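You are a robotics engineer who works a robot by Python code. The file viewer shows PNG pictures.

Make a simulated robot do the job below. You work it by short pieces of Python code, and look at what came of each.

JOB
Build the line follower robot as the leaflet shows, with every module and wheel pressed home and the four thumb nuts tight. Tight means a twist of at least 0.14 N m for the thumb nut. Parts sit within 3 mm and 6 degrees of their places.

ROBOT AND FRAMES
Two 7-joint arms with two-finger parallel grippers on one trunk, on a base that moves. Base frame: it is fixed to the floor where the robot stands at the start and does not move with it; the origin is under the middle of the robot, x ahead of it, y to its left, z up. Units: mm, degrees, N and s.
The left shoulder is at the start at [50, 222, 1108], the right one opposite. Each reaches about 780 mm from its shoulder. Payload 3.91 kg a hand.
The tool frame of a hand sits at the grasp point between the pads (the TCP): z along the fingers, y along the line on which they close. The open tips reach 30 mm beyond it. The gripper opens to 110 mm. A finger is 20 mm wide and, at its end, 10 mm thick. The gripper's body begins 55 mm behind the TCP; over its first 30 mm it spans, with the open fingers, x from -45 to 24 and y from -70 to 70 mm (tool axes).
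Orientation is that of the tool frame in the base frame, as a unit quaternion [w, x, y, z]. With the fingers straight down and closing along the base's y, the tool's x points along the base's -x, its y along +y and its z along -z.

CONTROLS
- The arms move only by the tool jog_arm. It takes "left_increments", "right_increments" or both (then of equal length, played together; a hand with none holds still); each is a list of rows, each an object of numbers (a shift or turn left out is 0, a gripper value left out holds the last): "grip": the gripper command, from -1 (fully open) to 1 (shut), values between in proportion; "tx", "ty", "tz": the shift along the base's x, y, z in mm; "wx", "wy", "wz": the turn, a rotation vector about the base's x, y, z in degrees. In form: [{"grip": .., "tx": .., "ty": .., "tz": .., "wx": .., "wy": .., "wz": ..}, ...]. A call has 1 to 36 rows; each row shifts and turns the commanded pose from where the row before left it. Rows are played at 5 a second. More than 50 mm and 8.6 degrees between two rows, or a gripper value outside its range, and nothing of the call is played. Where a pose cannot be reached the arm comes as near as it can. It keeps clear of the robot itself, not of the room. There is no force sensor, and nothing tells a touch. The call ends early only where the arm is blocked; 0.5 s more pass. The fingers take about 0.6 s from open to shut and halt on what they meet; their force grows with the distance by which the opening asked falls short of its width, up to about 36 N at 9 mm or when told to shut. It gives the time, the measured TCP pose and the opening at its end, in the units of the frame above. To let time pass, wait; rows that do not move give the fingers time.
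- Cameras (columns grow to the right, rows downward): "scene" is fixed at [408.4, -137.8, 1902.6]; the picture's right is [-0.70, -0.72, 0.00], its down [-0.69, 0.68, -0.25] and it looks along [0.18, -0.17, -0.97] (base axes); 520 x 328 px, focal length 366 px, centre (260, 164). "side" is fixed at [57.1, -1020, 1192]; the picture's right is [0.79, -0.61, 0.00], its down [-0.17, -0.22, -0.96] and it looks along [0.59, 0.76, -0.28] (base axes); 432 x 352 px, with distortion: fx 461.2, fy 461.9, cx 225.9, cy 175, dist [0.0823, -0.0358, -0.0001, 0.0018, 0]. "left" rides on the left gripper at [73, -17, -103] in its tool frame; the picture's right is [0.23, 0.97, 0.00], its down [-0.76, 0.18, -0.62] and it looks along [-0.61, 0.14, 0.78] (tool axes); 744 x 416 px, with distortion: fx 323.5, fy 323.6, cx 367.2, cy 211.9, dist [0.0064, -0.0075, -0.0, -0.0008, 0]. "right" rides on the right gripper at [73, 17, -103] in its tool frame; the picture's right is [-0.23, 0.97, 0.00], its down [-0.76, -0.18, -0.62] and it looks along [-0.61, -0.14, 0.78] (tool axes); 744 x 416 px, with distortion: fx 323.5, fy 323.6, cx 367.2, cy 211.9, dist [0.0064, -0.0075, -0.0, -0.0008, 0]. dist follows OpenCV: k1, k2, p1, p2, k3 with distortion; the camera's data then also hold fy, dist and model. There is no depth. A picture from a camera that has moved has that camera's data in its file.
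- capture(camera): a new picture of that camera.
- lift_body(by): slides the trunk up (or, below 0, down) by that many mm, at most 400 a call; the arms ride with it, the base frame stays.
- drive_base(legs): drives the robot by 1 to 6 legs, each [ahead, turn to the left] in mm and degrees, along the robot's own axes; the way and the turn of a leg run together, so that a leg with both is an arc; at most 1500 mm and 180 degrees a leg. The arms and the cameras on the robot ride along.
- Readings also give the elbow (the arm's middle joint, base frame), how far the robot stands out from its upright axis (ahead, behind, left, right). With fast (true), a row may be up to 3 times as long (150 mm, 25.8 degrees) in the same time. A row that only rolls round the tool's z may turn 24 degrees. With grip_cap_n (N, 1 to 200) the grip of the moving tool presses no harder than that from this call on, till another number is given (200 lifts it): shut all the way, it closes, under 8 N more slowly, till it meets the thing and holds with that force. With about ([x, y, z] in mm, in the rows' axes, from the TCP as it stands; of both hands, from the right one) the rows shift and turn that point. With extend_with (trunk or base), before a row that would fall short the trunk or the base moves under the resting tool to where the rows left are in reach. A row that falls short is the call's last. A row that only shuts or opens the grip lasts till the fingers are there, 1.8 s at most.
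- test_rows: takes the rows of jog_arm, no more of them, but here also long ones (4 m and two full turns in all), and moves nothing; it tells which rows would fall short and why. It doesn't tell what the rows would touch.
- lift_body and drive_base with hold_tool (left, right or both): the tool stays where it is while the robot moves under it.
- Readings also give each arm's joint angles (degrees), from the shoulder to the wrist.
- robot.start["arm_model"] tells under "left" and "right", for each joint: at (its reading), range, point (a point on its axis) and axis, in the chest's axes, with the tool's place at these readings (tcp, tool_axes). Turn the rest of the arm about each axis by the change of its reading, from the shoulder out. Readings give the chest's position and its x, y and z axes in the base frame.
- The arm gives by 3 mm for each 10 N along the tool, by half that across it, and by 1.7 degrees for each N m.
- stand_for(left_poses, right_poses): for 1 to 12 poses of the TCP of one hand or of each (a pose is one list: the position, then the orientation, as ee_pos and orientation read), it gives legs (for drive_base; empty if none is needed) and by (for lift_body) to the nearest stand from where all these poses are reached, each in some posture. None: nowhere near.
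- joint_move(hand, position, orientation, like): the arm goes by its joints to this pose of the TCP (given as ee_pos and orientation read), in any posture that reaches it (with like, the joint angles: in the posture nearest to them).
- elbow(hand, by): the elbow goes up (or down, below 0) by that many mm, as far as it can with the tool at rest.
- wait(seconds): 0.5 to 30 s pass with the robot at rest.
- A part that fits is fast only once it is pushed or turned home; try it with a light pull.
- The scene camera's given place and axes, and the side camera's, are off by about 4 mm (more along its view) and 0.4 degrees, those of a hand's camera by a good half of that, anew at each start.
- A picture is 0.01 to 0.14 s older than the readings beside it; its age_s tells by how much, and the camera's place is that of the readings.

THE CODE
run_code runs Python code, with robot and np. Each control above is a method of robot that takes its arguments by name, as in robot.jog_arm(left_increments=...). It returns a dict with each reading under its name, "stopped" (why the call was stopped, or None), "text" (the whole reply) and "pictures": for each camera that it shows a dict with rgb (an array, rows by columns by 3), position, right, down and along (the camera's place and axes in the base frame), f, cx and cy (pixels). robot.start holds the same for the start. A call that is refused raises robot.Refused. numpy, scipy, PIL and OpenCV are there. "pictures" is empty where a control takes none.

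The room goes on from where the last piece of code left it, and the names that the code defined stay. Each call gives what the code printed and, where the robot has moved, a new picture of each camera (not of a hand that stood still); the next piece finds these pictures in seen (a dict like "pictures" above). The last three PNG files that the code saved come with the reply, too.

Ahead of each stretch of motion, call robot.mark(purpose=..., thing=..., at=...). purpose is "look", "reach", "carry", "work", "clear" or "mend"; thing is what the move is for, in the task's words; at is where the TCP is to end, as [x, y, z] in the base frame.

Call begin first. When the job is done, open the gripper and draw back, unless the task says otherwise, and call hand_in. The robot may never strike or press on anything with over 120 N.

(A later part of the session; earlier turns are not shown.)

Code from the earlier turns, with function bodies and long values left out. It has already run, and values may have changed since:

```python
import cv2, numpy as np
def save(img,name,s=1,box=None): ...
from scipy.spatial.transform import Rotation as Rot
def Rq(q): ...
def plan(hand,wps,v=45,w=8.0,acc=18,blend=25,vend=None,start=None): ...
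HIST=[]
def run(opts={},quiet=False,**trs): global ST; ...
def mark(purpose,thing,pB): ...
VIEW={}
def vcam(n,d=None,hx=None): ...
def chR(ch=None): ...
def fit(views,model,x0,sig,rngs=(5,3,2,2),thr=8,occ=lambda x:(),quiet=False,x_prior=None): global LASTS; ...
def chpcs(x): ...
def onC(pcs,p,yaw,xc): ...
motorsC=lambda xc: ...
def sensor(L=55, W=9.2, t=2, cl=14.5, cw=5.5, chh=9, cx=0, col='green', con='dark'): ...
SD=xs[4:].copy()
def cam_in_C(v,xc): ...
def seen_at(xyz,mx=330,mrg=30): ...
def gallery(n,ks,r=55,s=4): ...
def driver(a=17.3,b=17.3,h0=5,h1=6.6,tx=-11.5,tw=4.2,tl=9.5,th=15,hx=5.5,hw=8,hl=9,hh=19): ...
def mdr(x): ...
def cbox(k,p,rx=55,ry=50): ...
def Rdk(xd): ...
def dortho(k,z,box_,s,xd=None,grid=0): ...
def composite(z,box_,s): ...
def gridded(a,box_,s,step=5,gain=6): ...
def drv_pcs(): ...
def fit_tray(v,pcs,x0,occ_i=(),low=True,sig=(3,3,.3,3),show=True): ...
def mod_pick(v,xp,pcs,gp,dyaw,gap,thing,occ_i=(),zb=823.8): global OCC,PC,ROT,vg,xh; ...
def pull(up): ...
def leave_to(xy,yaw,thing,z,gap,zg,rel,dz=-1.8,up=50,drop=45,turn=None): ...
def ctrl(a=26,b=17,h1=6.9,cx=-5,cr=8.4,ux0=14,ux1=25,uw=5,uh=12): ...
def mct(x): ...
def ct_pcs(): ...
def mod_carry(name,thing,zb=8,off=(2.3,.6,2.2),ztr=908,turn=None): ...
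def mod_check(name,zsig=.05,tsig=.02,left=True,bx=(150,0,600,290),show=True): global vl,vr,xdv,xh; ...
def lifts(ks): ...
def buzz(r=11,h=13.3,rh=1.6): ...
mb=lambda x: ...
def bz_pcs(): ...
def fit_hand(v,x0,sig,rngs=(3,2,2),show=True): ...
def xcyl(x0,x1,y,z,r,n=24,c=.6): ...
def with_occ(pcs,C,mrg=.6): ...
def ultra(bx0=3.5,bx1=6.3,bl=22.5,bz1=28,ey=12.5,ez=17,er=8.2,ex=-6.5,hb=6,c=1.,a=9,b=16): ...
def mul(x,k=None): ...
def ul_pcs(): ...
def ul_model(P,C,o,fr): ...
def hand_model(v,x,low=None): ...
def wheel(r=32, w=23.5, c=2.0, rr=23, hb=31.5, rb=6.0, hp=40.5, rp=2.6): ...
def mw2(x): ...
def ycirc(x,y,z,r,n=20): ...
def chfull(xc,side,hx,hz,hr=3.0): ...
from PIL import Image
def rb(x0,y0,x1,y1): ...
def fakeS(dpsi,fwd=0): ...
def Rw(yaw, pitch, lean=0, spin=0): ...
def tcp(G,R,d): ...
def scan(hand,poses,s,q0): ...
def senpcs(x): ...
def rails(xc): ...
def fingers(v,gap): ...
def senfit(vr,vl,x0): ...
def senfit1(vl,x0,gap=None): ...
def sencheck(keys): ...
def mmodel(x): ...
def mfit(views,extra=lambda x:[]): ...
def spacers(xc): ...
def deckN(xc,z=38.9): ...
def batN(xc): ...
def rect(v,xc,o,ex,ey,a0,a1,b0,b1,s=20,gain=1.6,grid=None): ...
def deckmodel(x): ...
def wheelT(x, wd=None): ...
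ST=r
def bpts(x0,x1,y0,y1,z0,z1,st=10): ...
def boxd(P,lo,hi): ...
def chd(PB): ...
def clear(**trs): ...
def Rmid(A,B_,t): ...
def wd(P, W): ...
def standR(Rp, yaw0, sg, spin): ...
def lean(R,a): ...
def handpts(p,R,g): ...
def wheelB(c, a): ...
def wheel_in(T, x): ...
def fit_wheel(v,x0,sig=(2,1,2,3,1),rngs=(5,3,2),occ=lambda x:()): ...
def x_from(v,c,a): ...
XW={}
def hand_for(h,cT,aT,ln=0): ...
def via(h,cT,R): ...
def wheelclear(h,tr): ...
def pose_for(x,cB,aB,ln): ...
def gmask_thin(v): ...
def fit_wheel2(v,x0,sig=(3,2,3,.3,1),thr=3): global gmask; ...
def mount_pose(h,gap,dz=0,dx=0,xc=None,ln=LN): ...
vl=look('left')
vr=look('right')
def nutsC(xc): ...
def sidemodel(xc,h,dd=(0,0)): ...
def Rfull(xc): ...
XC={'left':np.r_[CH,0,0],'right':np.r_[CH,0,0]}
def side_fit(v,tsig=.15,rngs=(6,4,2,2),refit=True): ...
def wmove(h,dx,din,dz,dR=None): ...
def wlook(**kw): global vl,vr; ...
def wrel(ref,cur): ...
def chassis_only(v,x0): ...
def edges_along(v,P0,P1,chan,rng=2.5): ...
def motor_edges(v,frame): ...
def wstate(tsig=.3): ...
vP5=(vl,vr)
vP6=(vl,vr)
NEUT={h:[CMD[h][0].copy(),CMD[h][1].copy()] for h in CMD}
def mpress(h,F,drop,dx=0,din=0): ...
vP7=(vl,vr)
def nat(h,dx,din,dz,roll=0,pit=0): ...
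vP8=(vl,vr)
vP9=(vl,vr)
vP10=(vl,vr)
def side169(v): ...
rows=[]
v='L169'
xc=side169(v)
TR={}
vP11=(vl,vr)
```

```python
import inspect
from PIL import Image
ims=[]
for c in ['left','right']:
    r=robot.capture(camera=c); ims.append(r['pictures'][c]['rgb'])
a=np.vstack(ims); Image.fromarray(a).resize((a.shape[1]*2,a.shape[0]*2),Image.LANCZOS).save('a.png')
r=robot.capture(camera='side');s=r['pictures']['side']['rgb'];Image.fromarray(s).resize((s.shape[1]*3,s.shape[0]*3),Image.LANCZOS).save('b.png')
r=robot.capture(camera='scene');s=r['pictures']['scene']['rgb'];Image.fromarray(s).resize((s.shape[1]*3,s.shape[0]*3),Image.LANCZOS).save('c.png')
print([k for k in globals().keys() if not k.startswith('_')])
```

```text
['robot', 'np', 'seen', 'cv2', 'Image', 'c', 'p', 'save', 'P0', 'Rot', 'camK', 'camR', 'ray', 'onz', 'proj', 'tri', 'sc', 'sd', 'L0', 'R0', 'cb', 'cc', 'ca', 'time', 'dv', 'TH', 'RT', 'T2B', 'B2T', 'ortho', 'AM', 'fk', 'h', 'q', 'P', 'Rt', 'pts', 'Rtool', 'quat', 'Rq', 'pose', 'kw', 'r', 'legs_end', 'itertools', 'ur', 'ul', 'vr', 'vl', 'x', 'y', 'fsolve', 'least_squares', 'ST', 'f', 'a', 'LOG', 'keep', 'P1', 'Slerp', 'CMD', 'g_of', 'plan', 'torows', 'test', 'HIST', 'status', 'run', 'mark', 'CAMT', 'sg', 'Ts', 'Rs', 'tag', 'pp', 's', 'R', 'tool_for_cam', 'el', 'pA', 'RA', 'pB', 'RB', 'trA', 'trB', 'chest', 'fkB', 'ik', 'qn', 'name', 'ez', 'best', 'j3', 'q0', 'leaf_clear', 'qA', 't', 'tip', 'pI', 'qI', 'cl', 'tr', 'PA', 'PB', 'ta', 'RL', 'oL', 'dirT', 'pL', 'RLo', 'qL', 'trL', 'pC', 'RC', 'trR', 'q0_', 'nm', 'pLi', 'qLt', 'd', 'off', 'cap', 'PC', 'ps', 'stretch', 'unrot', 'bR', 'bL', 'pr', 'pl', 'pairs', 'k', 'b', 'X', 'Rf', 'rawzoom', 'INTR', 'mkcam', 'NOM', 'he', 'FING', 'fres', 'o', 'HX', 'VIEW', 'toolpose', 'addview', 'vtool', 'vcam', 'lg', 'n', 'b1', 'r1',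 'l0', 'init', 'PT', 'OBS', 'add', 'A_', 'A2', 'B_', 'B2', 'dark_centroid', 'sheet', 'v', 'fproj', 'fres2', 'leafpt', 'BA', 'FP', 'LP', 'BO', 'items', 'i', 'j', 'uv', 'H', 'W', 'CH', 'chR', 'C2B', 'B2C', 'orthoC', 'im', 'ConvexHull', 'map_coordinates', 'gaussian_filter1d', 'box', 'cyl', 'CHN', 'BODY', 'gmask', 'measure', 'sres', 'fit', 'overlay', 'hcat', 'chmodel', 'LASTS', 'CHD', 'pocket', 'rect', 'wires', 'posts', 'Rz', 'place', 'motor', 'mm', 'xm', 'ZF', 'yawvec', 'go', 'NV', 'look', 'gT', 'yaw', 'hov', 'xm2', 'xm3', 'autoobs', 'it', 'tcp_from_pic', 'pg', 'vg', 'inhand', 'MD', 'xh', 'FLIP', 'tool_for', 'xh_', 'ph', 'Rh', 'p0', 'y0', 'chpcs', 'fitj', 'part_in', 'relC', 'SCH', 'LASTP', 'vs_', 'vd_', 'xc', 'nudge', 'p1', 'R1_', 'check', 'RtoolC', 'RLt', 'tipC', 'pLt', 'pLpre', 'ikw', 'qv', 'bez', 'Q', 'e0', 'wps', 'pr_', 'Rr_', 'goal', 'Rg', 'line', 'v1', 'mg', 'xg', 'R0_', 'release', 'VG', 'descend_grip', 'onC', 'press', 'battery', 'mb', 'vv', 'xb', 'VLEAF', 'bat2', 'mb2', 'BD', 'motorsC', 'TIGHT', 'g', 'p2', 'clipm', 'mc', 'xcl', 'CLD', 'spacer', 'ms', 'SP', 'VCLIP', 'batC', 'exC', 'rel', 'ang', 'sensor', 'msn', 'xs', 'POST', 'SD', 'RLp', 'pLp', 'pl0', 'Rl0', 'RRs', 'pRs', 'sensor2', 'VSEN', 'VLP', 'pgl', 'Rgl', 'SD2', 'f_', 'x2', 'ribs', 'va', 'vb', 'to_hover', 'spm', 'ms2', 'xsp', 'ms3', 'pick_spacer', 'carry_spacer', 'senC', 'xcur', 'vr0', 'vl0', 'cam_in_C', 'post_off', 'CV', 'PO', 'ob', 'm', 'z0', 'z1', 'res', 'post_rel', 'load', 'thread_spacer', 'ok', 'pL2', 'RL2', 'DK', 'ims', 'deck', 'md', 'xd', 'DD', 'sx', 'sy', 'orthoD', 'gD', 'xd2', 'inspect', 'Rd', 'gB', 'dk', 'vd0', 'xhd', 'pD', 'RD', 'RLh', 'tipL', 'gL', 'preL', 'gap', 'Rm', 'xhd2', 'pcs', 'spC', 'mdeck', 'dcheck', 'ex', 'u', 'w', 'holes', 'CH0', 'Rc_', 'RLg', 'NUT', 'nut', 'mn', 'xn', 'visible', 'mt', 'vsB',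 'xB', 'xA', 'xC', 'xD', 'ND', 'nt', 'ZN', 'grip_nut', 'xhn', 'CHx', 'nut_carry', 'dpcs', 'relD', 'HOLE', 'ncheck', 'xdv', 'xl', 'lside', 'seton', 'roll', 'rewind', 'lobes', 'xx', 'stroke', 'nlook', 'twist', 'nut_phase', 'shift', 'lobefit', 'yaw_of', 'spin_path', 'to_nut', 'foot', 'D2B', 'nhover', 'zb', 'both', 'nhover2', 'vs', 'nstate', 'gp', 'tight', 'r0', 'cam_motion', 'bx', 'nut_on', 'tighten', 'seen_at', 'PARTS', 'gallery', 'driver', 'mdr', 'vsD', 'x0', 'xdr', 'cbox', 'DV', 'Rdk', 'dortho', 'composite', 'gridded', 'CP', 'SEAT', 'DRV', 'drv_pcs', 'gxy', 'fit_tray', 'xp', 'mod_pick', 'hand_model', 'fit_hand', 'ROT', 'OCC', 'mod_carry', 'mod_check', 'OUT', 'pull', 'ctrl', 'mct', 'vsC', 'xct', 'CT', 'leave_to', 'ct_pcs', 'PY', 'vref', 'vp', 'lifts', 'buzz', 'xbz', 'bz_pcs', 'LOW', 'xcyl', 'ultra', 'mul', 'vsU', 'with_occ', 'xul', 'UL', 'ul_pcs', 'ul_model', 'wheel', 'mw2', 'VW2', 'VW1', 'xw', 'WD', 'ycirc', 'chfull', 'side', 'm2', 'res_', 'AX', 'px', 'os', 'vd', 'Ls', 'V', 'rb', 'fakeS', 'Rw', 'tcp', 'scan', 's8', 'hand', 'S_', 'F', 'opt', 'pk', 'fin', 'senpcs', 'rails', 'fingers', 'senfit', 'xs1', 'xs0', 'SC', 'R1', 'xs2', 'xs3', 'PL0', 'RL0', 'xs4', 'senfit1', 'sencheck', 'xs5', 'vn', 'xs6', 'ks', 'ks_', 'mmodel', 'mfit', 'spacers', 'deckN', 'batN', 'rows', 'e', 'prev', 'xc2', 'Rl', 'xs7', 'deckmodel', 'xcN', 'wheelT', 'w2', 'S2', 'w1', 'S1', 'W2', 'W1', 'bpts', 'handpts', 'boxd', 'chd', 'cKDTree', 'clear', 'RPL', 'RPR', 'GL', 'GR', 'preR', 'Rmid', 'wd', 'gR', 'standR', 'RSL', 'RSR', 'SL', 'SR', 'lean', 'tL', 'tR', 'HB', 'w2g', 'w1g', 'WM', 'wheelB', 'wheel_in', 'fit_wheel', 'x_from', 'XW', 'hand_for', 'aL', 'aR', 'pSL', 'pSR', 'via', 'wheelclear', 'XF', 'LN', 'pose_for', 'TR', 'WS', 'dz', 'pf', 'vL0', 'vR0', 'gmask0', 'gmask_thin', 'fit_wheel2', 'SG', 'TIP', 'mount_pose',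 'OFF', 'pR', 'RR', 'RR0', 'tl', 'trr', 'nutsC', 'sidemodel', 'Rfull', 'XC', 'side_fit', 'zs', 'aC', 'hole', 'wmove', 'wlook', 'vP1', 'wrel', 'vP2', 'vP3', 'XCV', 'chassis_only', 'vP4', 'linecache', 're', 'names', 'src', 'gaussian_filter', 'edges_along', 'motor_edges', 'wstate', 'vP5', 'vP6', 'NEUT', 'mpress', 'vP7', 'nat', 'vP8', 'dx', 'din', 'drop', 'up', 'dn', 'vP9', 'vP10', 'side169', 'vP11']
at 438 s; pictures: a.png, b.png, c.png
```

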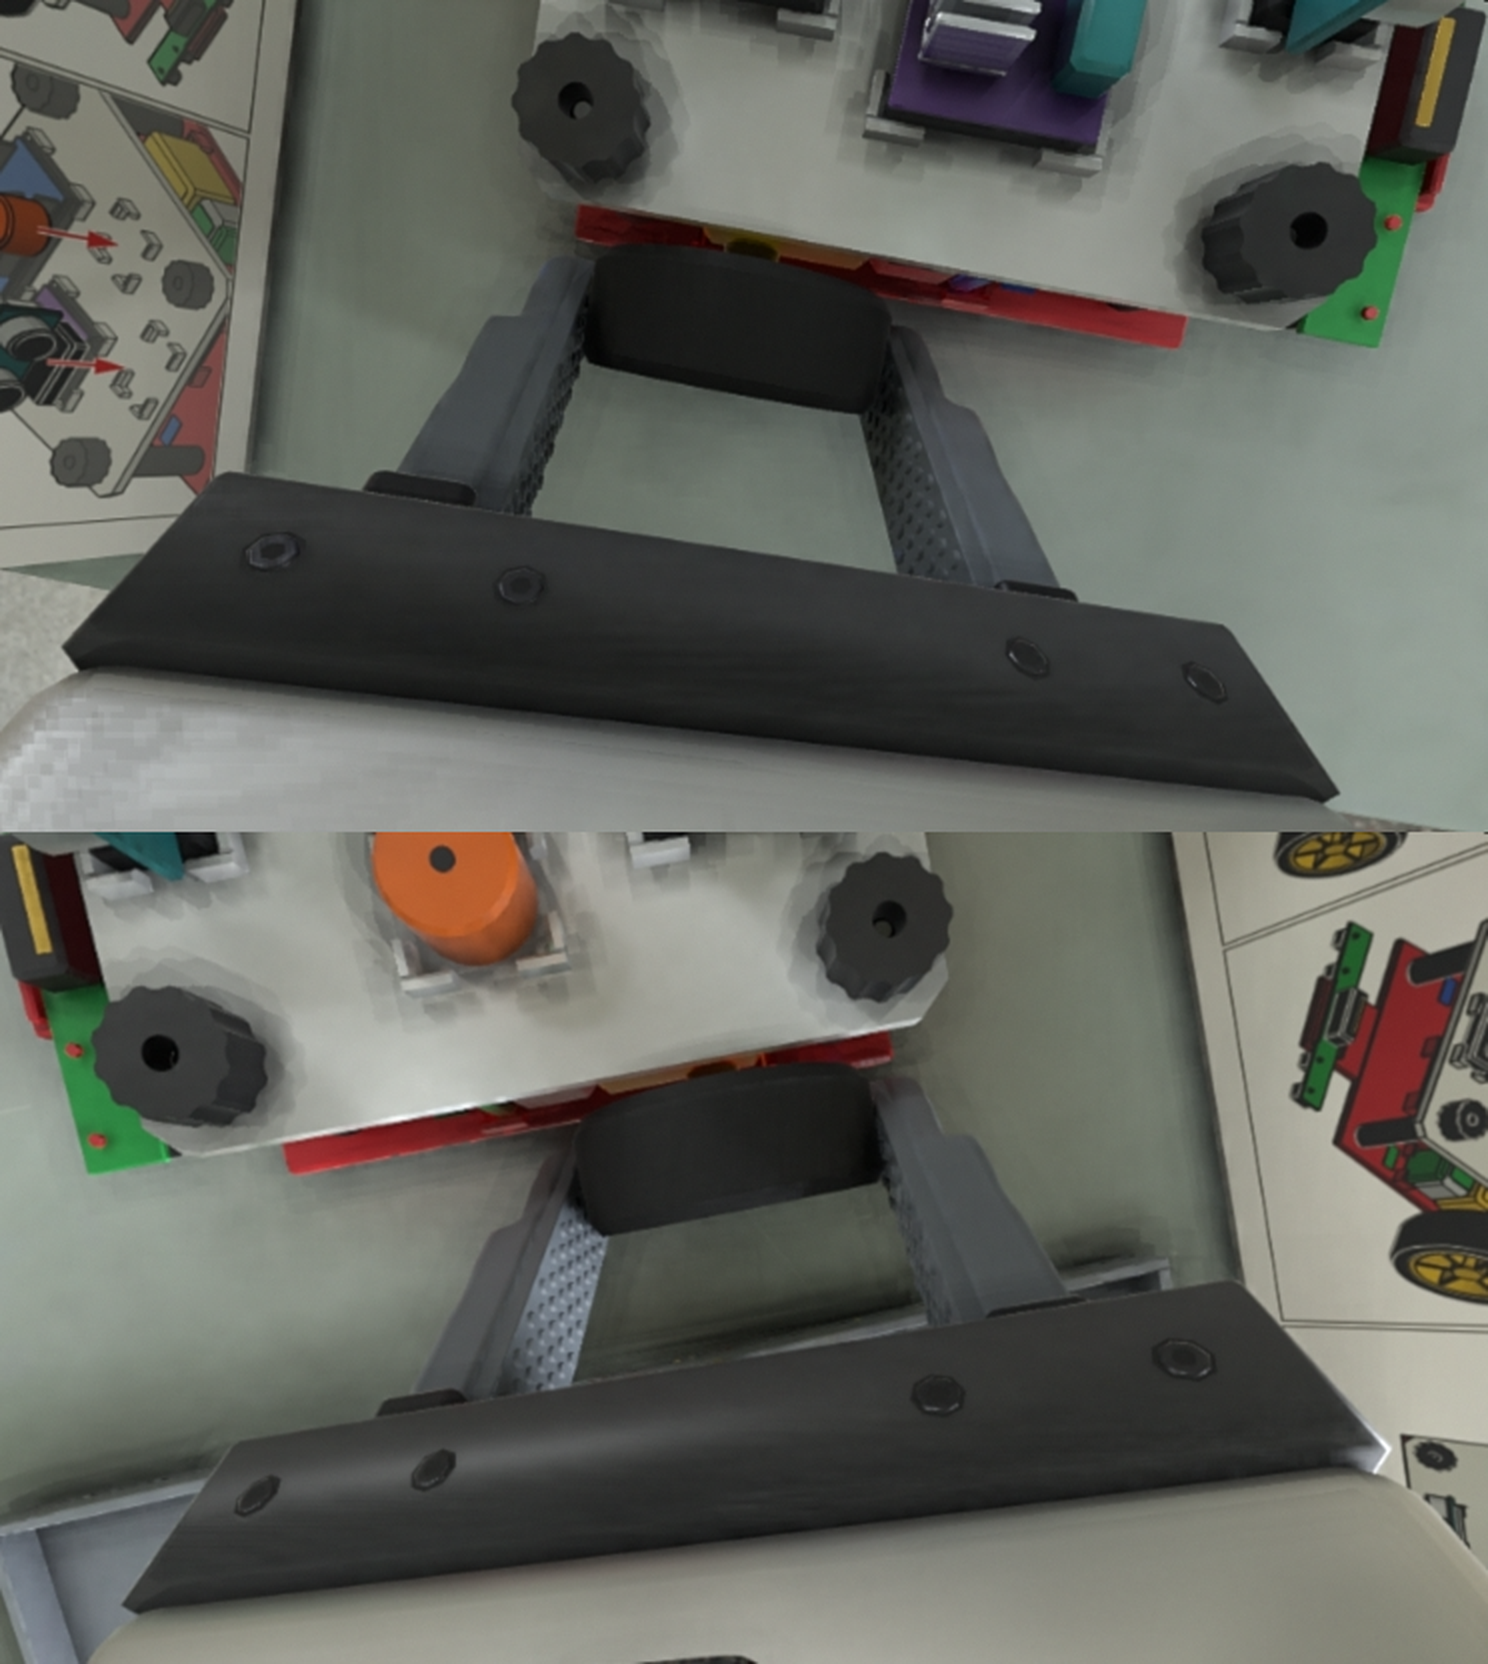

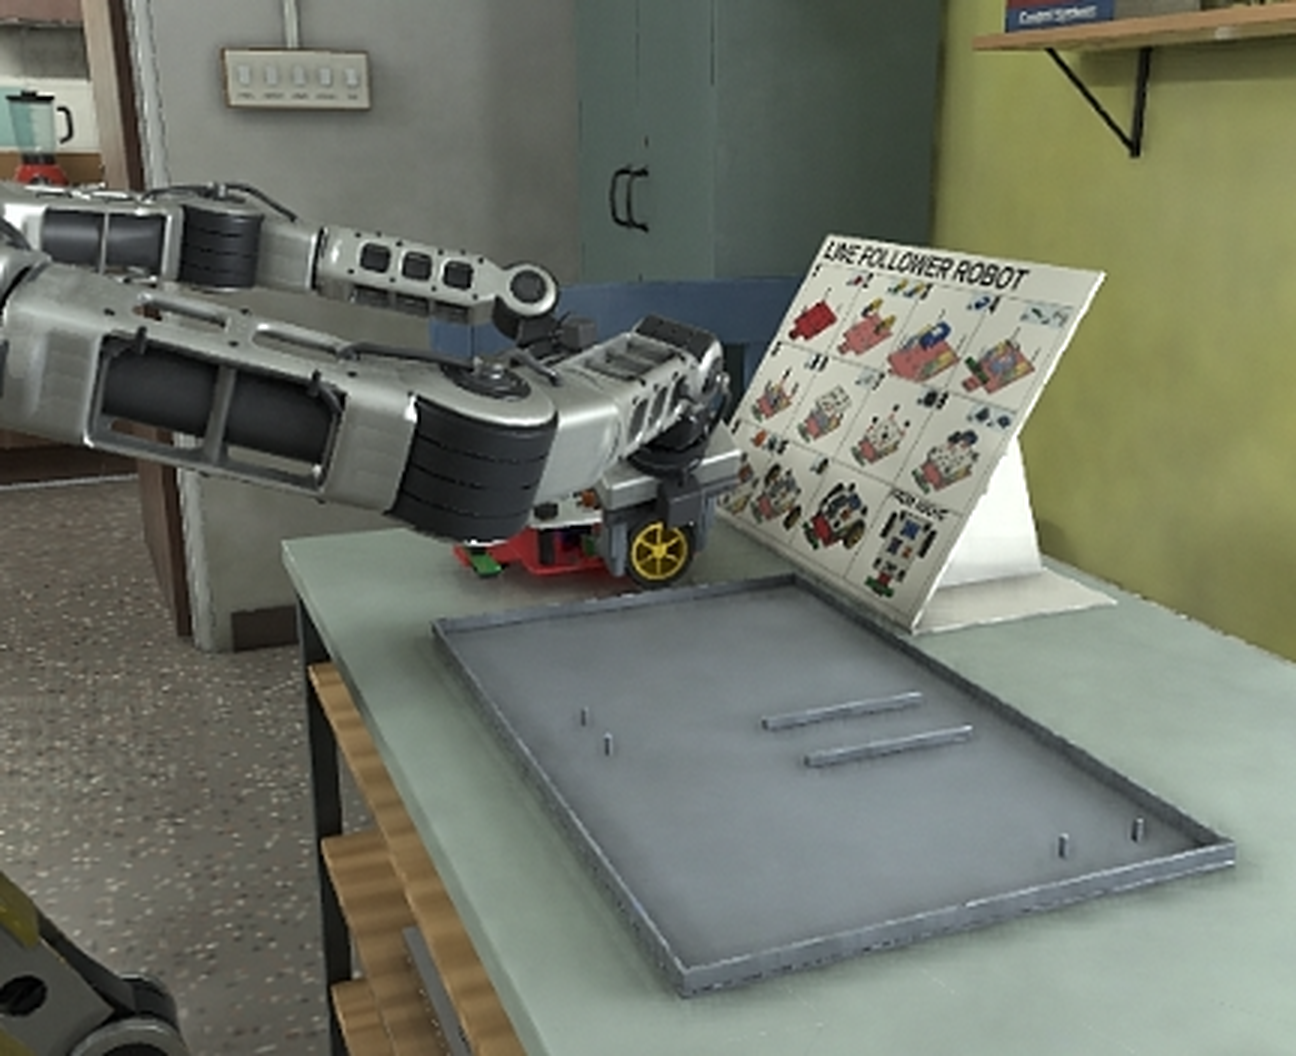

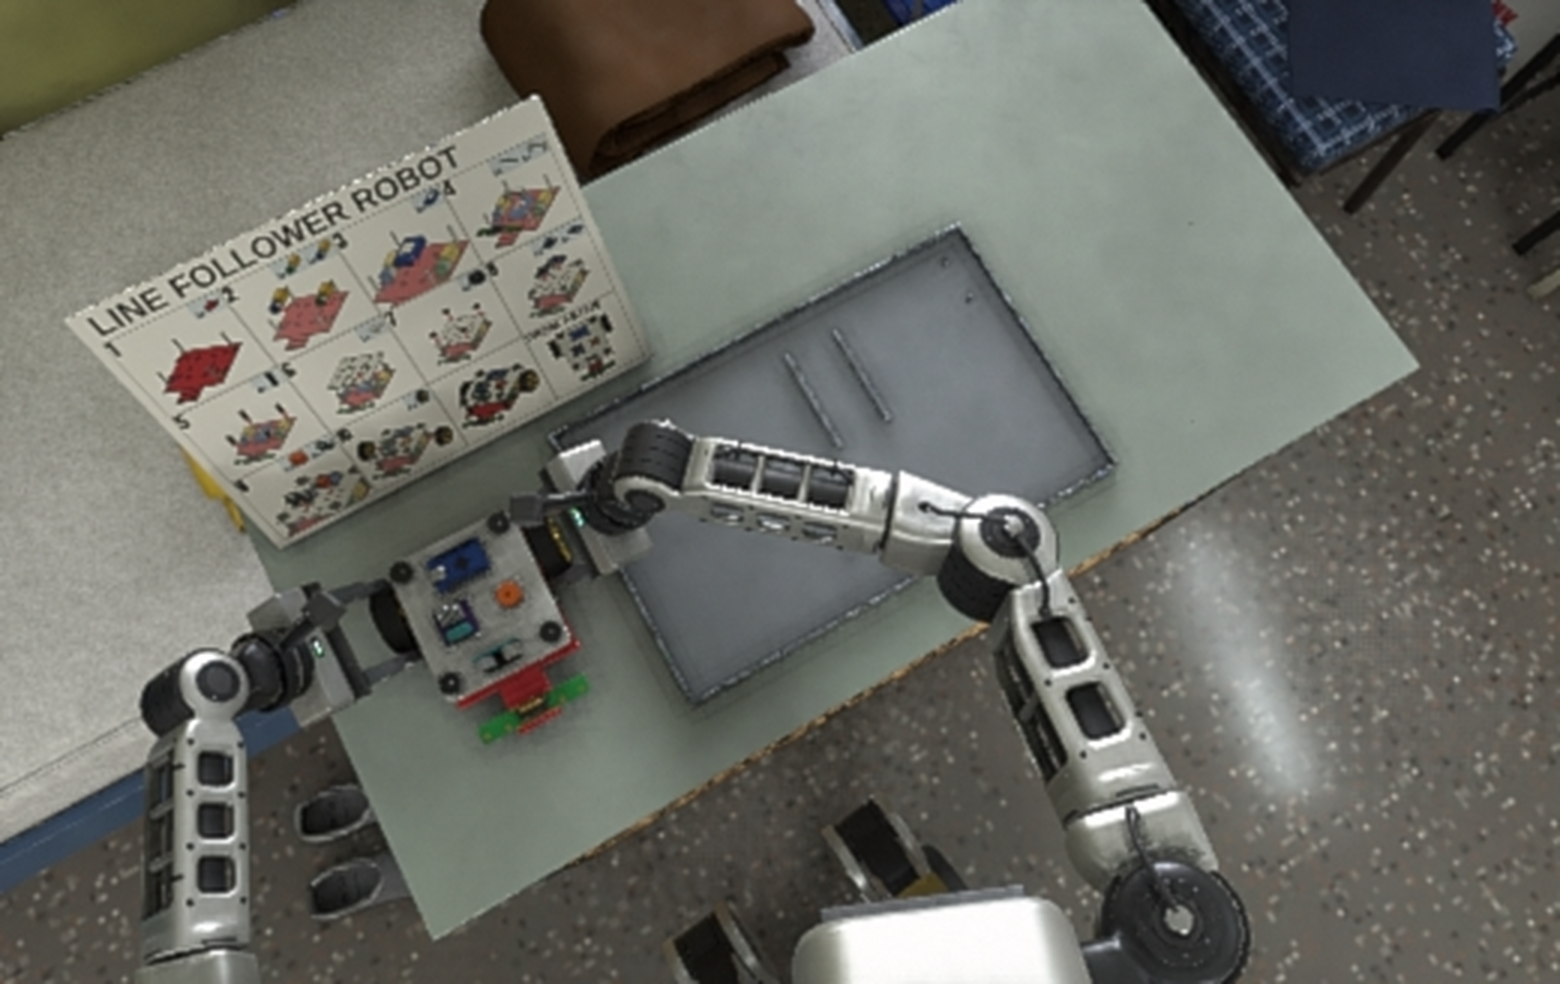

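```python
np.set_printoptions(precision=2,suppress=True,linewidth=200)
for i in range(150,len(HIST)):
    cm,r=HIST[i];s='%d t=%.0f '%(i,r.get('time',r.get('t',0)) or 0)
    for h in('left','right'):
        p=np.array(r[h+'_ee_pos']);R=Rq(r[h+'_orientation'])
        dC=(cm[h][0]-NEUT[h][0])@chR();rC=Rot.from_matrix(cm[h][1]@NEUT[h][1].T).as_rotvec(degrees=True)@chR()
        e=(p-cm[h][0])@chR();er=Rot.from_matrix(R@cm[h][1].T).as_rotvec(degrees=True)@chR()
        s+='| %s cmd %s %s err %s %s g%.1f '%(h[0],dC.round(1),rC.round(1),e.round(1),er.round(1),r[h+'_finger_gap'])
    print(s)
print(ST.keys())
```

```text
150 t=0 | l cmd [-148.3  -92.9   -4. ] [ 67. -58. -67.] err [-1.1  0.4  5.3] [ 0.1 -0.9  0.1] g28.8 | r cmd [-82.9  94.   47.4] [-32.6 -20.5  85. ] err [2.5 1.1 4. ] [-0.1 -0.1  0.5] g43.8 
151 t=0 | l cmd [-150.3  -93.2    2. ] [ 67. -58. -67.] err [ 1.   0.7 -0.6] [ 0.1 -0.6  0.1] g28.8 | r cmd [-82.9  94.   49.4] [-32.6 -20.5  85. ] err [2.6 1.1 2. ] [-0.1  0.1  0.5] g43.8 
152 t=0 | l cmd [-150.3  -93.2    4.2] [ 67. -58. -67.] err [ 0.8  0.4 -2.2] [-0.   0.   0.1] g28.8 | r cmd [-82.9  94.   49.4] [-32.6 -20.5  85. ] err [ 4.  -0.1  4.5] [-0.2  0.4  0.5] g43.8 
153 t=0 | l cmd [-180.3  -94.    58.2] [ 67. -58. -67.] err [0.1 0.8 1.2] [-0.   0.   0.1] g81.8 | r cmd [-82.9  94.  105.4] [-32.6 -20.5  85. ] err [3.  0.2 2.8] [0.2 0.  0.5] g81.6 
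154 t=0 | l cmd [ -97.7 -241.5   18.9] [-6.3  7.7  6.6] err [-0.1  2.2  0.2] [-0.  -0.2  0.3] g81.8 | r cmd [-124.1 -474.6   16.2] [8.8 8.1 2.4] err [-1.9 -0.6 -0.7] [0.2 0.  0. ] g81.6 
155 t=0 | l cmd [ -94.4 -270.8  -13.1] [-6.3  7.7  6.6] err [1.4 0.7 0.2] [-0.1 -0.1 -0.1] g63.5 | r cmd [-123.8 -445.3  -14.1] [8.8 8.1 2.4] err [-0.5 -1.6 -1.1] [0.2 0.  0. ] g63.4 
156 t=0 | l cmd [-203.1  -11.6   -3.1] [ 83.6 -11.1 -12.9] err [ 0.7  2.5 -0.2] [-0.  -0.  -0.3] g63.5 | r cmd [-123.8 -366.2    3.4] [-80.1 -15.6  20.6] err [-2.3  0.   0.4] [ 0.3 -0.  -0.1] g63.2 
157 t=0 | l cmd [-191.3   22.3    0.7] [  0.2  -0.  -23.6] err [ 1.   2.6 -0.9] [-0.3 -0.1 -0.2] g77.3 | r cmd [-108.4 -396.5    4.1] [-0.1 -0.  31.7] err [-2.6  0.2 -1. ] [-0.  -0.4 -0.1] g77.5 
158 t=0 | l cmd [-195.1   21.9    1.1] [  0.2  -0.  -23.6] err [ 0.3  2.5 -0.4] [-0.2 -0.2 -0.2] g63.4 | r cmd [-107.7 -394.3    5.2] [-0.1 -0.  31.7] err [-1.5 -0.4 -0.9] [-0.1 -0.2 -0.1] g63.2 
159 t=0 | l cmd [-0.9 20.9  1.4] [ 0. -0. -0.] err [0.5 2.8 0.4] [-0.1 -0.2 -0.1] g63.4 | r cmd [  0.7 -20.5   1.9] [-0.3  0.   0. ] err [-0.3  0.6 -0. ] [-0.3 -0.4  0.2] g63.2 
160 t=0 | l cmd [-0.5 10.2 -0.9] [ 0. -0. -0.] err [0.5 4.  1.8] [ 0.1 -0.4 -0.1] g63.4 | r cmd [  0.3 -10.4  -0.2] [-0.  0.  0.] err [-2.2  0.2 -0.2] [ 0.1 -0.1  0.1] g63.2 
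161 t=0 | l cmd [-0.5  4.4 -1.4] [ 0. -0. -0.] err [0.3 4.2 1.3] [ 0.1 -0.4 -0.1] g63.4 | r cmd [ 0.8 -5.2 -0.8] [-0.  0.  0.] err [-0.9 -1.8  0.9] [-0.   0.   0.1] g63.2 
162 t=0 | l cmd [-0.6 -0.1 -1.4] [ 0. -0. -0.] err [-1.4  4.3  1.6] [ 0.1 -0.4 -0.1] g63.4 | r cmd [ 0.8 -0.7 -0.8] [-0.  0.  0.] err [-0.8 -0.8  0.3] [-0.3 -0.   0. ] g63.2 
163 t=0 | l cmd [-0.6 -5.1 -1.6] [ 0. -0. -0.] err [0.9 7.4 1.7] [ 0.2 -0.3  0.2] g63.4 | r cmd [ 0.8  4.3 -1.4] [-0.  0.  0.] err [-1.  -3.7  1.3] [-0.4 -0.   0.1] g63.2 
164 t=0 | l cmd [-0.6 -7.2 -2.1] [ 0. -0. -0.] err [1.  9.4 2.3] [ 0.3 -0.4  0.1] g63.4 | r cmd [ 0.8  6.4 -1.9] [-0.  0.  0.] err [-0.9 -5.7  1.8] [-0.4 -0.1  0.2] g63.2 
165 t=0 | l cmd [-0.6  0.6  0.1] [0. 0. 0.] err [ 1.1  1.9 -0.1] [-0.1 -0.2 -0.1] g63.4 | r cmd [ 0.8 -1.   0. ] [0. 0. 0.] err [-0.1  0.8  1.6] [ 0.2 -0.   0.1] g63.2 
166 t=0 | l cmd [-0.6  1.3  3.7] [0. 0. 0.] err [-0.2  1.1 -0.9] [-0.1 -0.2 -0.1] g63.4 | r cmd [ 0.8 -1.5  2.3] [0. 0. 0.] err [-0.3  1.  -0.2] [-0.1  0.1  0.1] g63.2 
167 t=0 | l cmd [-0.4 -0.3  5.2] [0. 0. 0.] err [ 0.3  1.8 -0.2] [-0.1 -0.3 -0. ] g63.4 | r cmd [ 0.5 -0.5  5.3] [0. 0. 0.] err [-0.2  0.2 -0.8] [-0.2 -0.1 -0. ] g63.2 
168 t=0 | l cmd [0. 0. 0.] [0. 0. 0.] err [0.2 2.  1.2] [-0.2 -0.3 -0.1] g63.4 | r cmd [0. 0. 0.] [0. 0. 0.] err [-1.9 -1.3  0.2] [ 0.  -0.1  0.1] g63.2 
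169 t=0 | l cmd [ 0.2 -0.7 -3.9] [ 0.8 -0.3 -0. ] err [0.5 2.2 5. ] [-0.5 -0.  -0.1] g63.4 | r cmd [ 0.5  0.6 -3.6] [-0.8 -0.3 -0. ] err [-2.  -1.5  2.8] [ 0.5 -0.2  0. ] g63.2 
170 t=0 | l cmd [ 0.1 -0.6  1.6] [0.4 0.  0. ] err [-0.5  1.9  0. ] [-0.1 -0.3 -0.1] g63.4 | r cmd [0.4 0.2 1.7] [-0.2 -0.2  0. ] err [-1.6  0.3 -2.3] [-0.2 -0.1 -0.1] g63.2 
171 t=0 | l cmd [ 0.3 -1.5 -5.7] [ 1.9 -0.5 -0. ] err [-0.7  2.7  6.2] [-1.2 -0.1 -0. ] g63.4 | r cmd [ 0.7  1.3 -5.4] [-1.9 -0.4  0. ] err [-1.7 -0.5  4.3] [ 1.1  0.2 -0.1] g63.2 
172 t=0 | l cmd [ 0.3 -1.3 -5.7] [ 2.7 -1.1  0. ] err [-0.7  2.3  6.6] [-1.4  0.2 -0. ] g63.4 | r cmd [ 0.8  1.5 -6.5] [-2.8 -1.1 -0. ] err [-2.2 -1.   7.5] [1.1 0.5 0.1] g63.1 
173 t=0 | l cmd [-0.2 -1.2 -5.7] [ 1.9 -2.6  0. ] err [-0.1  2.7  6.4] [-1.1  0.2  0.2] g63.4 | r cmd [ 0.3  1.2 -5.8] [-1.9 -2.6  0. ] err [-1.6 -0.3  6.3] [ 1.1  0.2 -0.2] g63.1 
dict_keys(['stopped', 'text', 'time_s', 'left_ee_pos', 'left_orientation', 'left_finger_gap', 'left_joint angles', 'left_elbow', 'right_ee_pos', 'right_orientation', 'right_finger_gap', 'right_joint angles', 'right_elbow', "left joints allow a turn about the tool's z of", "right joints allow a turn about the tool's z of", 'trunk travel left (down, up)', 'robot x, y, heading', 'stands out', 'chest position', 'chest axes', 'pictures'])
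at 438 s; pictures: none, as the robot has not moved
```

```python
print({h:fit_wheel2(v,XW[h],sig=(1,1,.25,.6,.5),thr=4).round(2) for h,v in zip(('left','right'),vP11)})
tg={h:nat(h,0,0,2.2) for h in('left','right')}
mark('mend','motors',tg['right'][0])
trs={h:plan(h,[(*tg[h],1.)],v=3,w=1.2,acc=3) for h in tg};print({h:len(t) for h,t in trs.items()})
run(**trs)
o=wstate();vP12=(vl,vr);wrel(vP11,vP12);wrel(vP8,vP12)
```

```text
fit [  2.93   0.04  23.15 -32.89  -0.37] {'L393': (56, 0.08)}
fit [  3.32  -0.07  22.84 -34.66  -0.04] {'R394': (77, 0.15)}
{'left': array([  2.93,   0.04,  23.15, -32.89,  -0.37]), 'right': array([  3.32,  -0.07,  22.84, -34.66,  -0.04])}
{'left': 4, 'right': 4}
left T [734.84 227.84 871.7 ] read-cmd [0.36 2.64 0.21] rot [-0.02 -0.21  0.13] gap 63.4 q [84.4, 29.4, -98.9, 48.0, 129.1, -66.5, 88.7]
right T [728.11  38.33 871.8 ] read-cmd [-0.83  0.72 -0.48] rot [-0.4  -0.27  0.02] gap 63.2 q [71.0, 19.1, -72.9, 65.0, 87.5, -61.7, 132.2]
fit [704.05 133.34 840.16  -1.84  -0.01   0.17] {'L395': (271, 0.3)}
left tip-hole x 0.39 gap -8.77 z 2.43 axle yaw 0.28 pitch 0.04 centre z 853.67 off [-0.93  2.55 -1.01]
fit [705.27 133.56 840.67  -1.7   -0.11   0.38] {'R396': (287, 0.16)}
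right tip-hole x 0.28 gap -9.20 z 1.70 axle yaw 0.03 pitch -0.53 centre z 853.80 off [-0.13  0.31 -1.03]
L395 chassis [ 58.86  59.09 -16.05   3.4   39.86  55.92] wheel [ 59.07  59.22 -16.06   3.14  39.22  55.28]
R396 chassis [ 58.75  58.93 -15.9    3.6   39.85  55.75] wheel [ 58.93  59.13 -16.07   3.31  41.2   57.27]
left {'tyre': [-0.15, 0.03], 'hub': [1.38, -0.01], 'plateF': [-4.29, -0.61], 'plateR': [-0.1, -1.02], 'nutR': [4.26, -1.77], 'nutF': [-6.61, 1.64], 'cap': [0.16, -0.17]}
right {'tyre': [-0.05, 0.04], 'hub': [-0.14, -0.03], 'plateF': [4.94, -0.05], 'plateR': [-1.81, -0.78], 'nutR': [-5.04, -1.11], 'nutF': [3.57, 2.6], 'cap': [1.01, 0.32]}
left {'tyre': [0.01, 1.36], 'hub': [1.31, 0.03], 'plateF': [1.04, 0.16], 'plateR': [1.44, -0.55], 'nutR': [1.72, -1.33], 'nutF': [0.46, 0.2], 'cap': [1.37, -0.11]}
right {'tyre': [0.02, 0.24], 'hub': [-0.1, 0.19], 'plateF': [0.42, 0.5], 'plateR': [-0.58, 0.31], 'nutR': [-2.15, 0.79], 'nutF': [-0.59, 1.2], 'cap': [0.94, 0.37]}
at 439 s; pictures: scene, side, a.png, b.png
```

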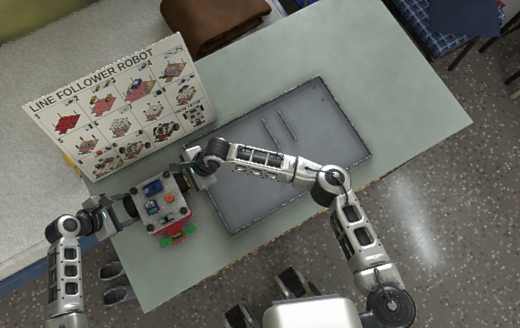

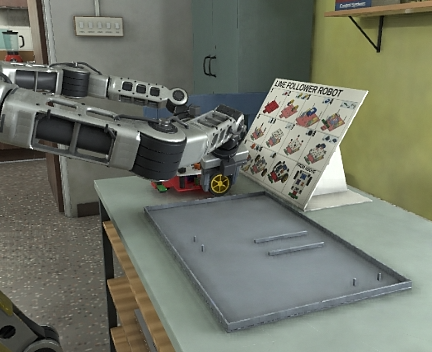

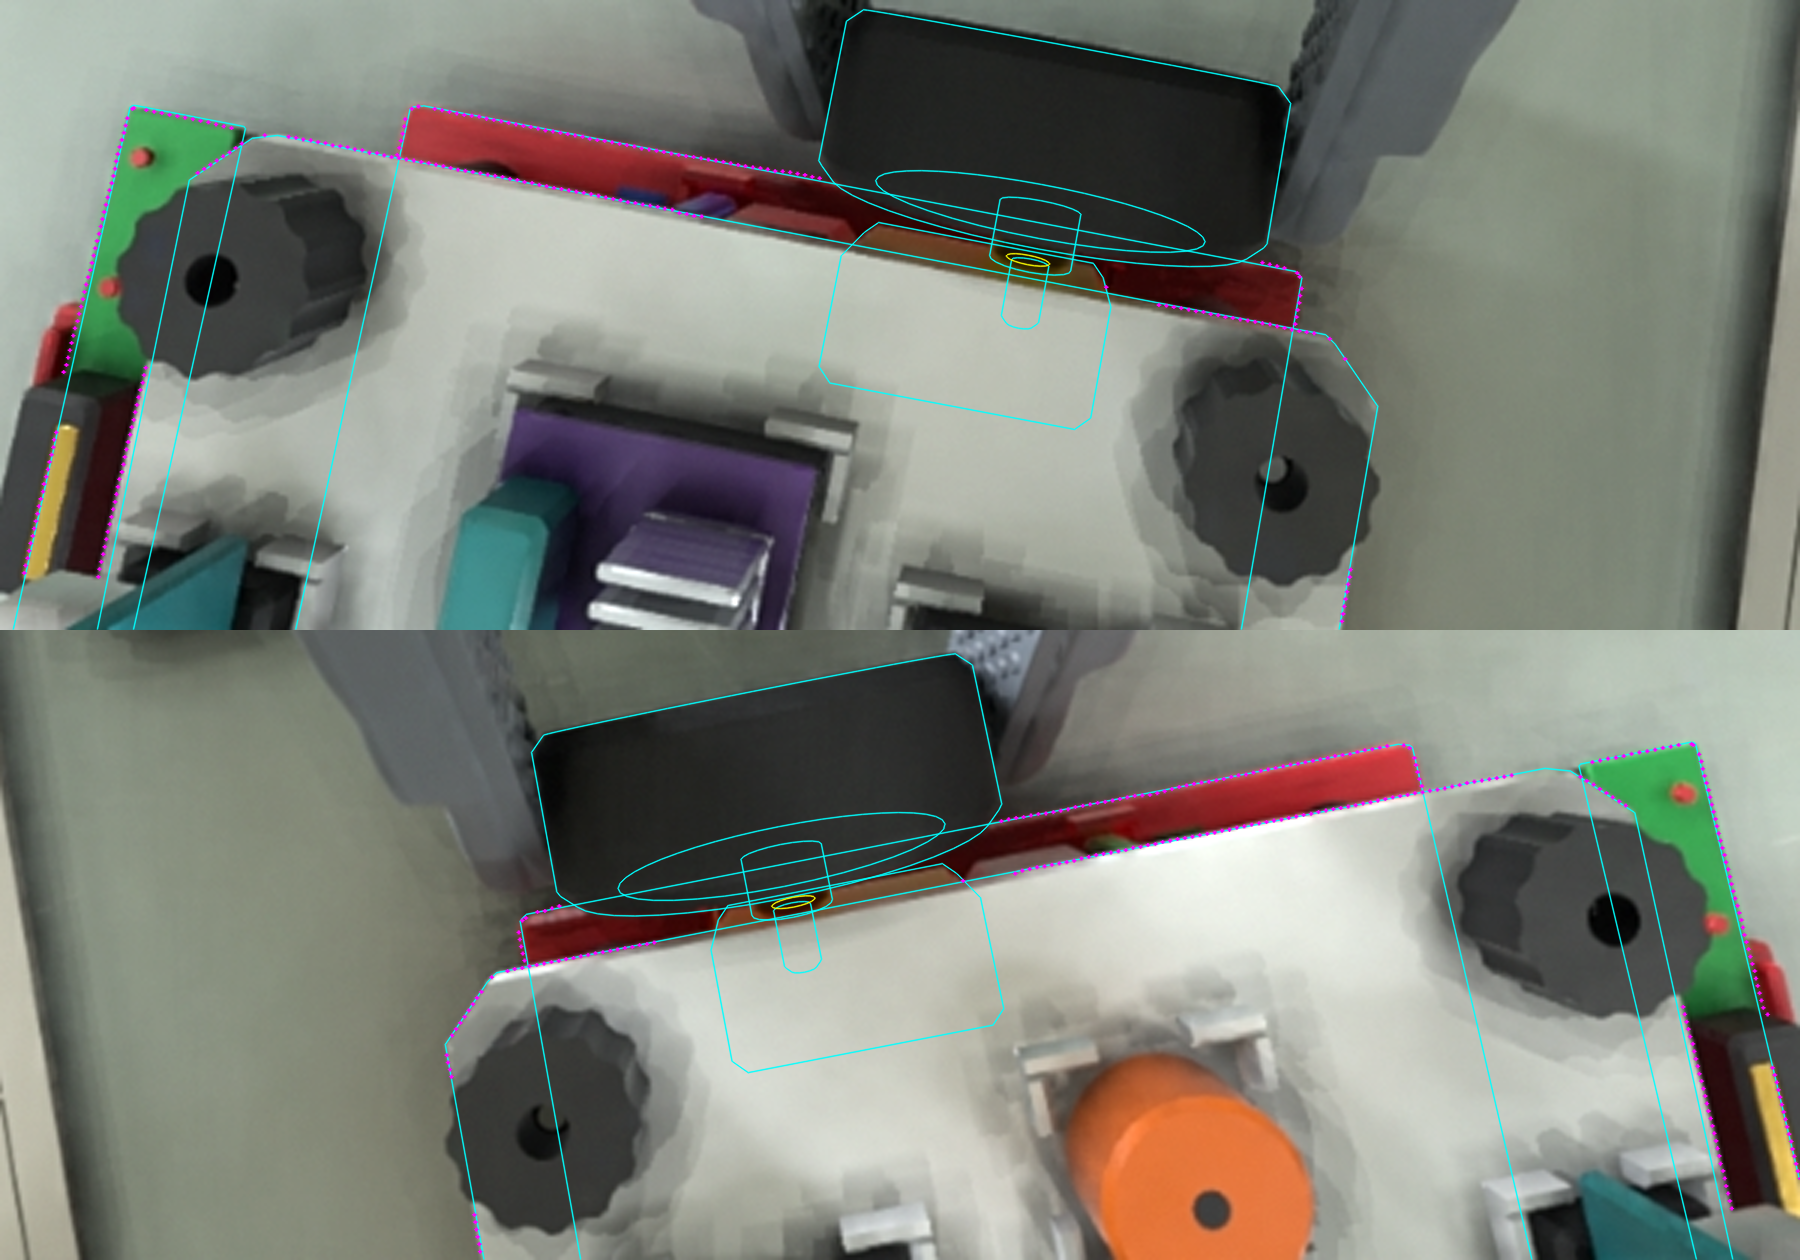

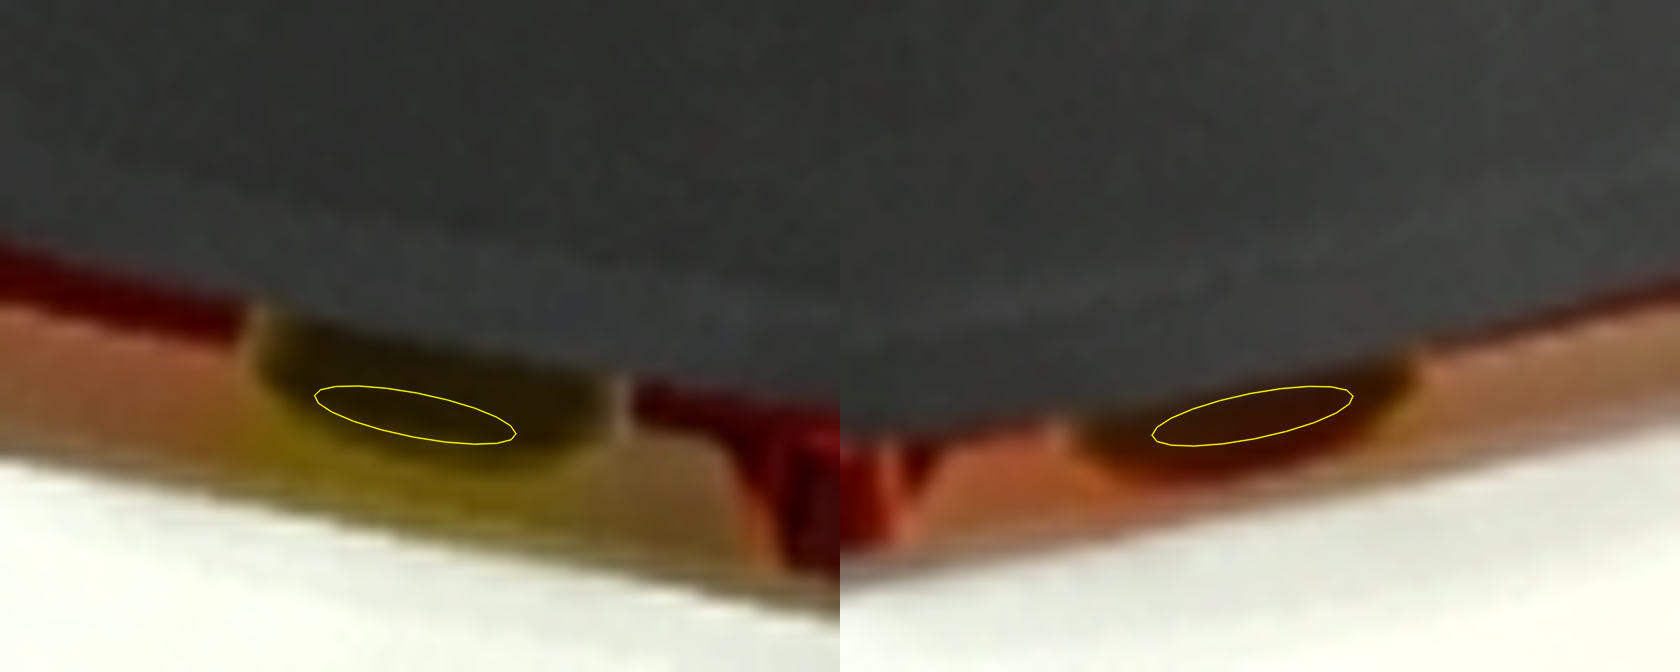

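```python
XWold={h:XW[h].copy() for h in XW}
for h,vs_ in (('left',[vP5[0],vP6[0],vP7[0],vP8[0],vP9[0],vP10[0],vP11[0],vP12[0]]),('right',[vP5[1],vP6[1],vP7[1],vP8[1],vP9[1],vP10[1],vP11[1],vP12[1]])):
    for v in vs_:
        XW[h]=XWold[h].copy()
        e0=motor_edges(v,'W')
        import io,contextlib
        with contextlib.redirect_stdout(io.StringIO()):
            XW[h]=fit_wheel2(v,XWold[h],sig=(1,1,.25,1.,.5),thr=4)
        print(v,XW[h].round(2),e0,motor_edges(v,'W'))
    XW[h]=XWold[h].copy()
def crop(v,b,z=6,g=1.8):
    im=VIEW[v]['rgb'] if 'rgb' in VIEW[v] else VIEW[v]['p']['rgb']
    a=np.clip(np.array(im,float)[b[1]:b[3],b[0]:b[2]]*g,0,255).astype(np.uint8)
    return cv2.resize(a,None,fx=z,fy=z,interpolation=cv2.INTER_CUBIC)
print(VIEW[vP12[0]].keys())
save(np.vstack([crop(v,(280,100,560,165)) for v in (vP5[0],vP8[0],vP11[0],vP12[0])]),'a.png')
save(np.vstack([crop(v,(190,100,470,165)) for v in (vP5[1],vP8[1],vP11[1],vP12[1])]),'b.png')
```

```text
L381 [  4.9    0.41  20.31 -34.05  -0.46] [ 59.19  59.47 -15.64   3.36  39.26  54.9 ] [ 59.9   60.12 -13.89   4.88  40.04  53.94]
L383 [  3.29   0.2   22.63 -33.97  -0.43] [ 59.16  59.45 -15.71   3.4   39.23  54.94] [ 59.3   59.56 -15.24   3.86  39.64  54.88]
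L385 [  3.5    0.25  22.34 -33.96  -0.45] [ 59.17  59.44 -15.72   3.31  39.52  55.24] [ 59.42  59.62 -15.05   3.91  40.01  55.06]
L387 [  3.87   0.3   21.83 -33.93  -0.46] [ 59.18  59.47 -15.69   3.26  39.72  55.41] [ 59.61  59.78 -14.7    4.1   40.3   55.  ]
L389 [  4.75   0.39  20.63 -33.9   -0.48] [ 59.16  59.45 -15.75   3.37  39.41  55.15] [ 59.91  60.13 -14.12   4.78  40.14  54.26]
L391 [  3.43   0.27  22.25 -33.78  -0.33] [ 59.09  59.32 -15.87   3.27  39.34  55.21] [ 59.17  59.49 -15.1    4.08  39.88  54.98]
L393 [  2.96   0.05  23.1  -32.89  -0.37] [ 59.04  59.22 -16.14   3.06  39.28  55.42] [ 59.15  59.42 -15.86   3.41  39.76  55.62]
L395 [  3.32   0.19  22.56 -32.89  -0.41] [ 59.07  59.22 -16.06   3.14  39.22  55.28] [ 59.28  59.55 -15.44   3.83  39.67  55.12]
R382 [  4.26  -0.17  21.28 -34.1    0.03] [ 58.97  59.17 -15.67   3.34  40.03  55.7 ] [ 59.55  59.76 -14.37   4.52  40.38  54.75]
R384 [  4.33  -0.08  21.22 -34.12  -0.02] [ 58.94  59.17 -15.82   3.35  39.64  55.46] [ 59.53  59.77 -14.53   4.48  39.96  54.5 ]
R386 [  4.31  -0.12  21.19 -34.06  -0.01] [ 58.96  59.17 -15.85   3.3   41.02  56.88] [ 59.52  59.75 -14.52   4.49  41.38  55.9 ]
R388 [  4.22  -0.12  21.38 -34.14  -0.02] [ 58.97  59.16 -15.91   3.33  39.62  55.53] [ 59.5   59.73 -14.68   4.45  39.98  54.65]
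R390 [  3.13   0.14  23.24 -34.51  -0.1 ] [ 58.97  59.16 -16.     3.31  40.95  56.95] [ 59.06  59.24 -15.95   3.37  40.95  56.9 ]
R392 [  3.04   0.02  23.28 -34.54  -0.11] [ 58.94  59.13 -16.24   3.    41.62  57.86] [ 58.94  59.12 -16.1    3.18  40.78  56.88]
R394 [  3.31  -0.07  22.85 -34.67  -0.04] [ 58.93  59.13 -16.18   3.04  39.26  55.44] [ 59.06  59.25 -15.8    3.46  39.49  55.28]
R396 [  4.19  -0.14  21.32 -34.36  -0.07] [ 58.93  59.13 -16.07   3.31  41.2   57.27] [ 59.34  59.58 -14.82   4.45  39.81  54.63]
dict_keys(['h', 'P', 'R', 'rgb', 'd', 'gap', 'cmd'])
at 439 s; pictures: a.png, b.png
```

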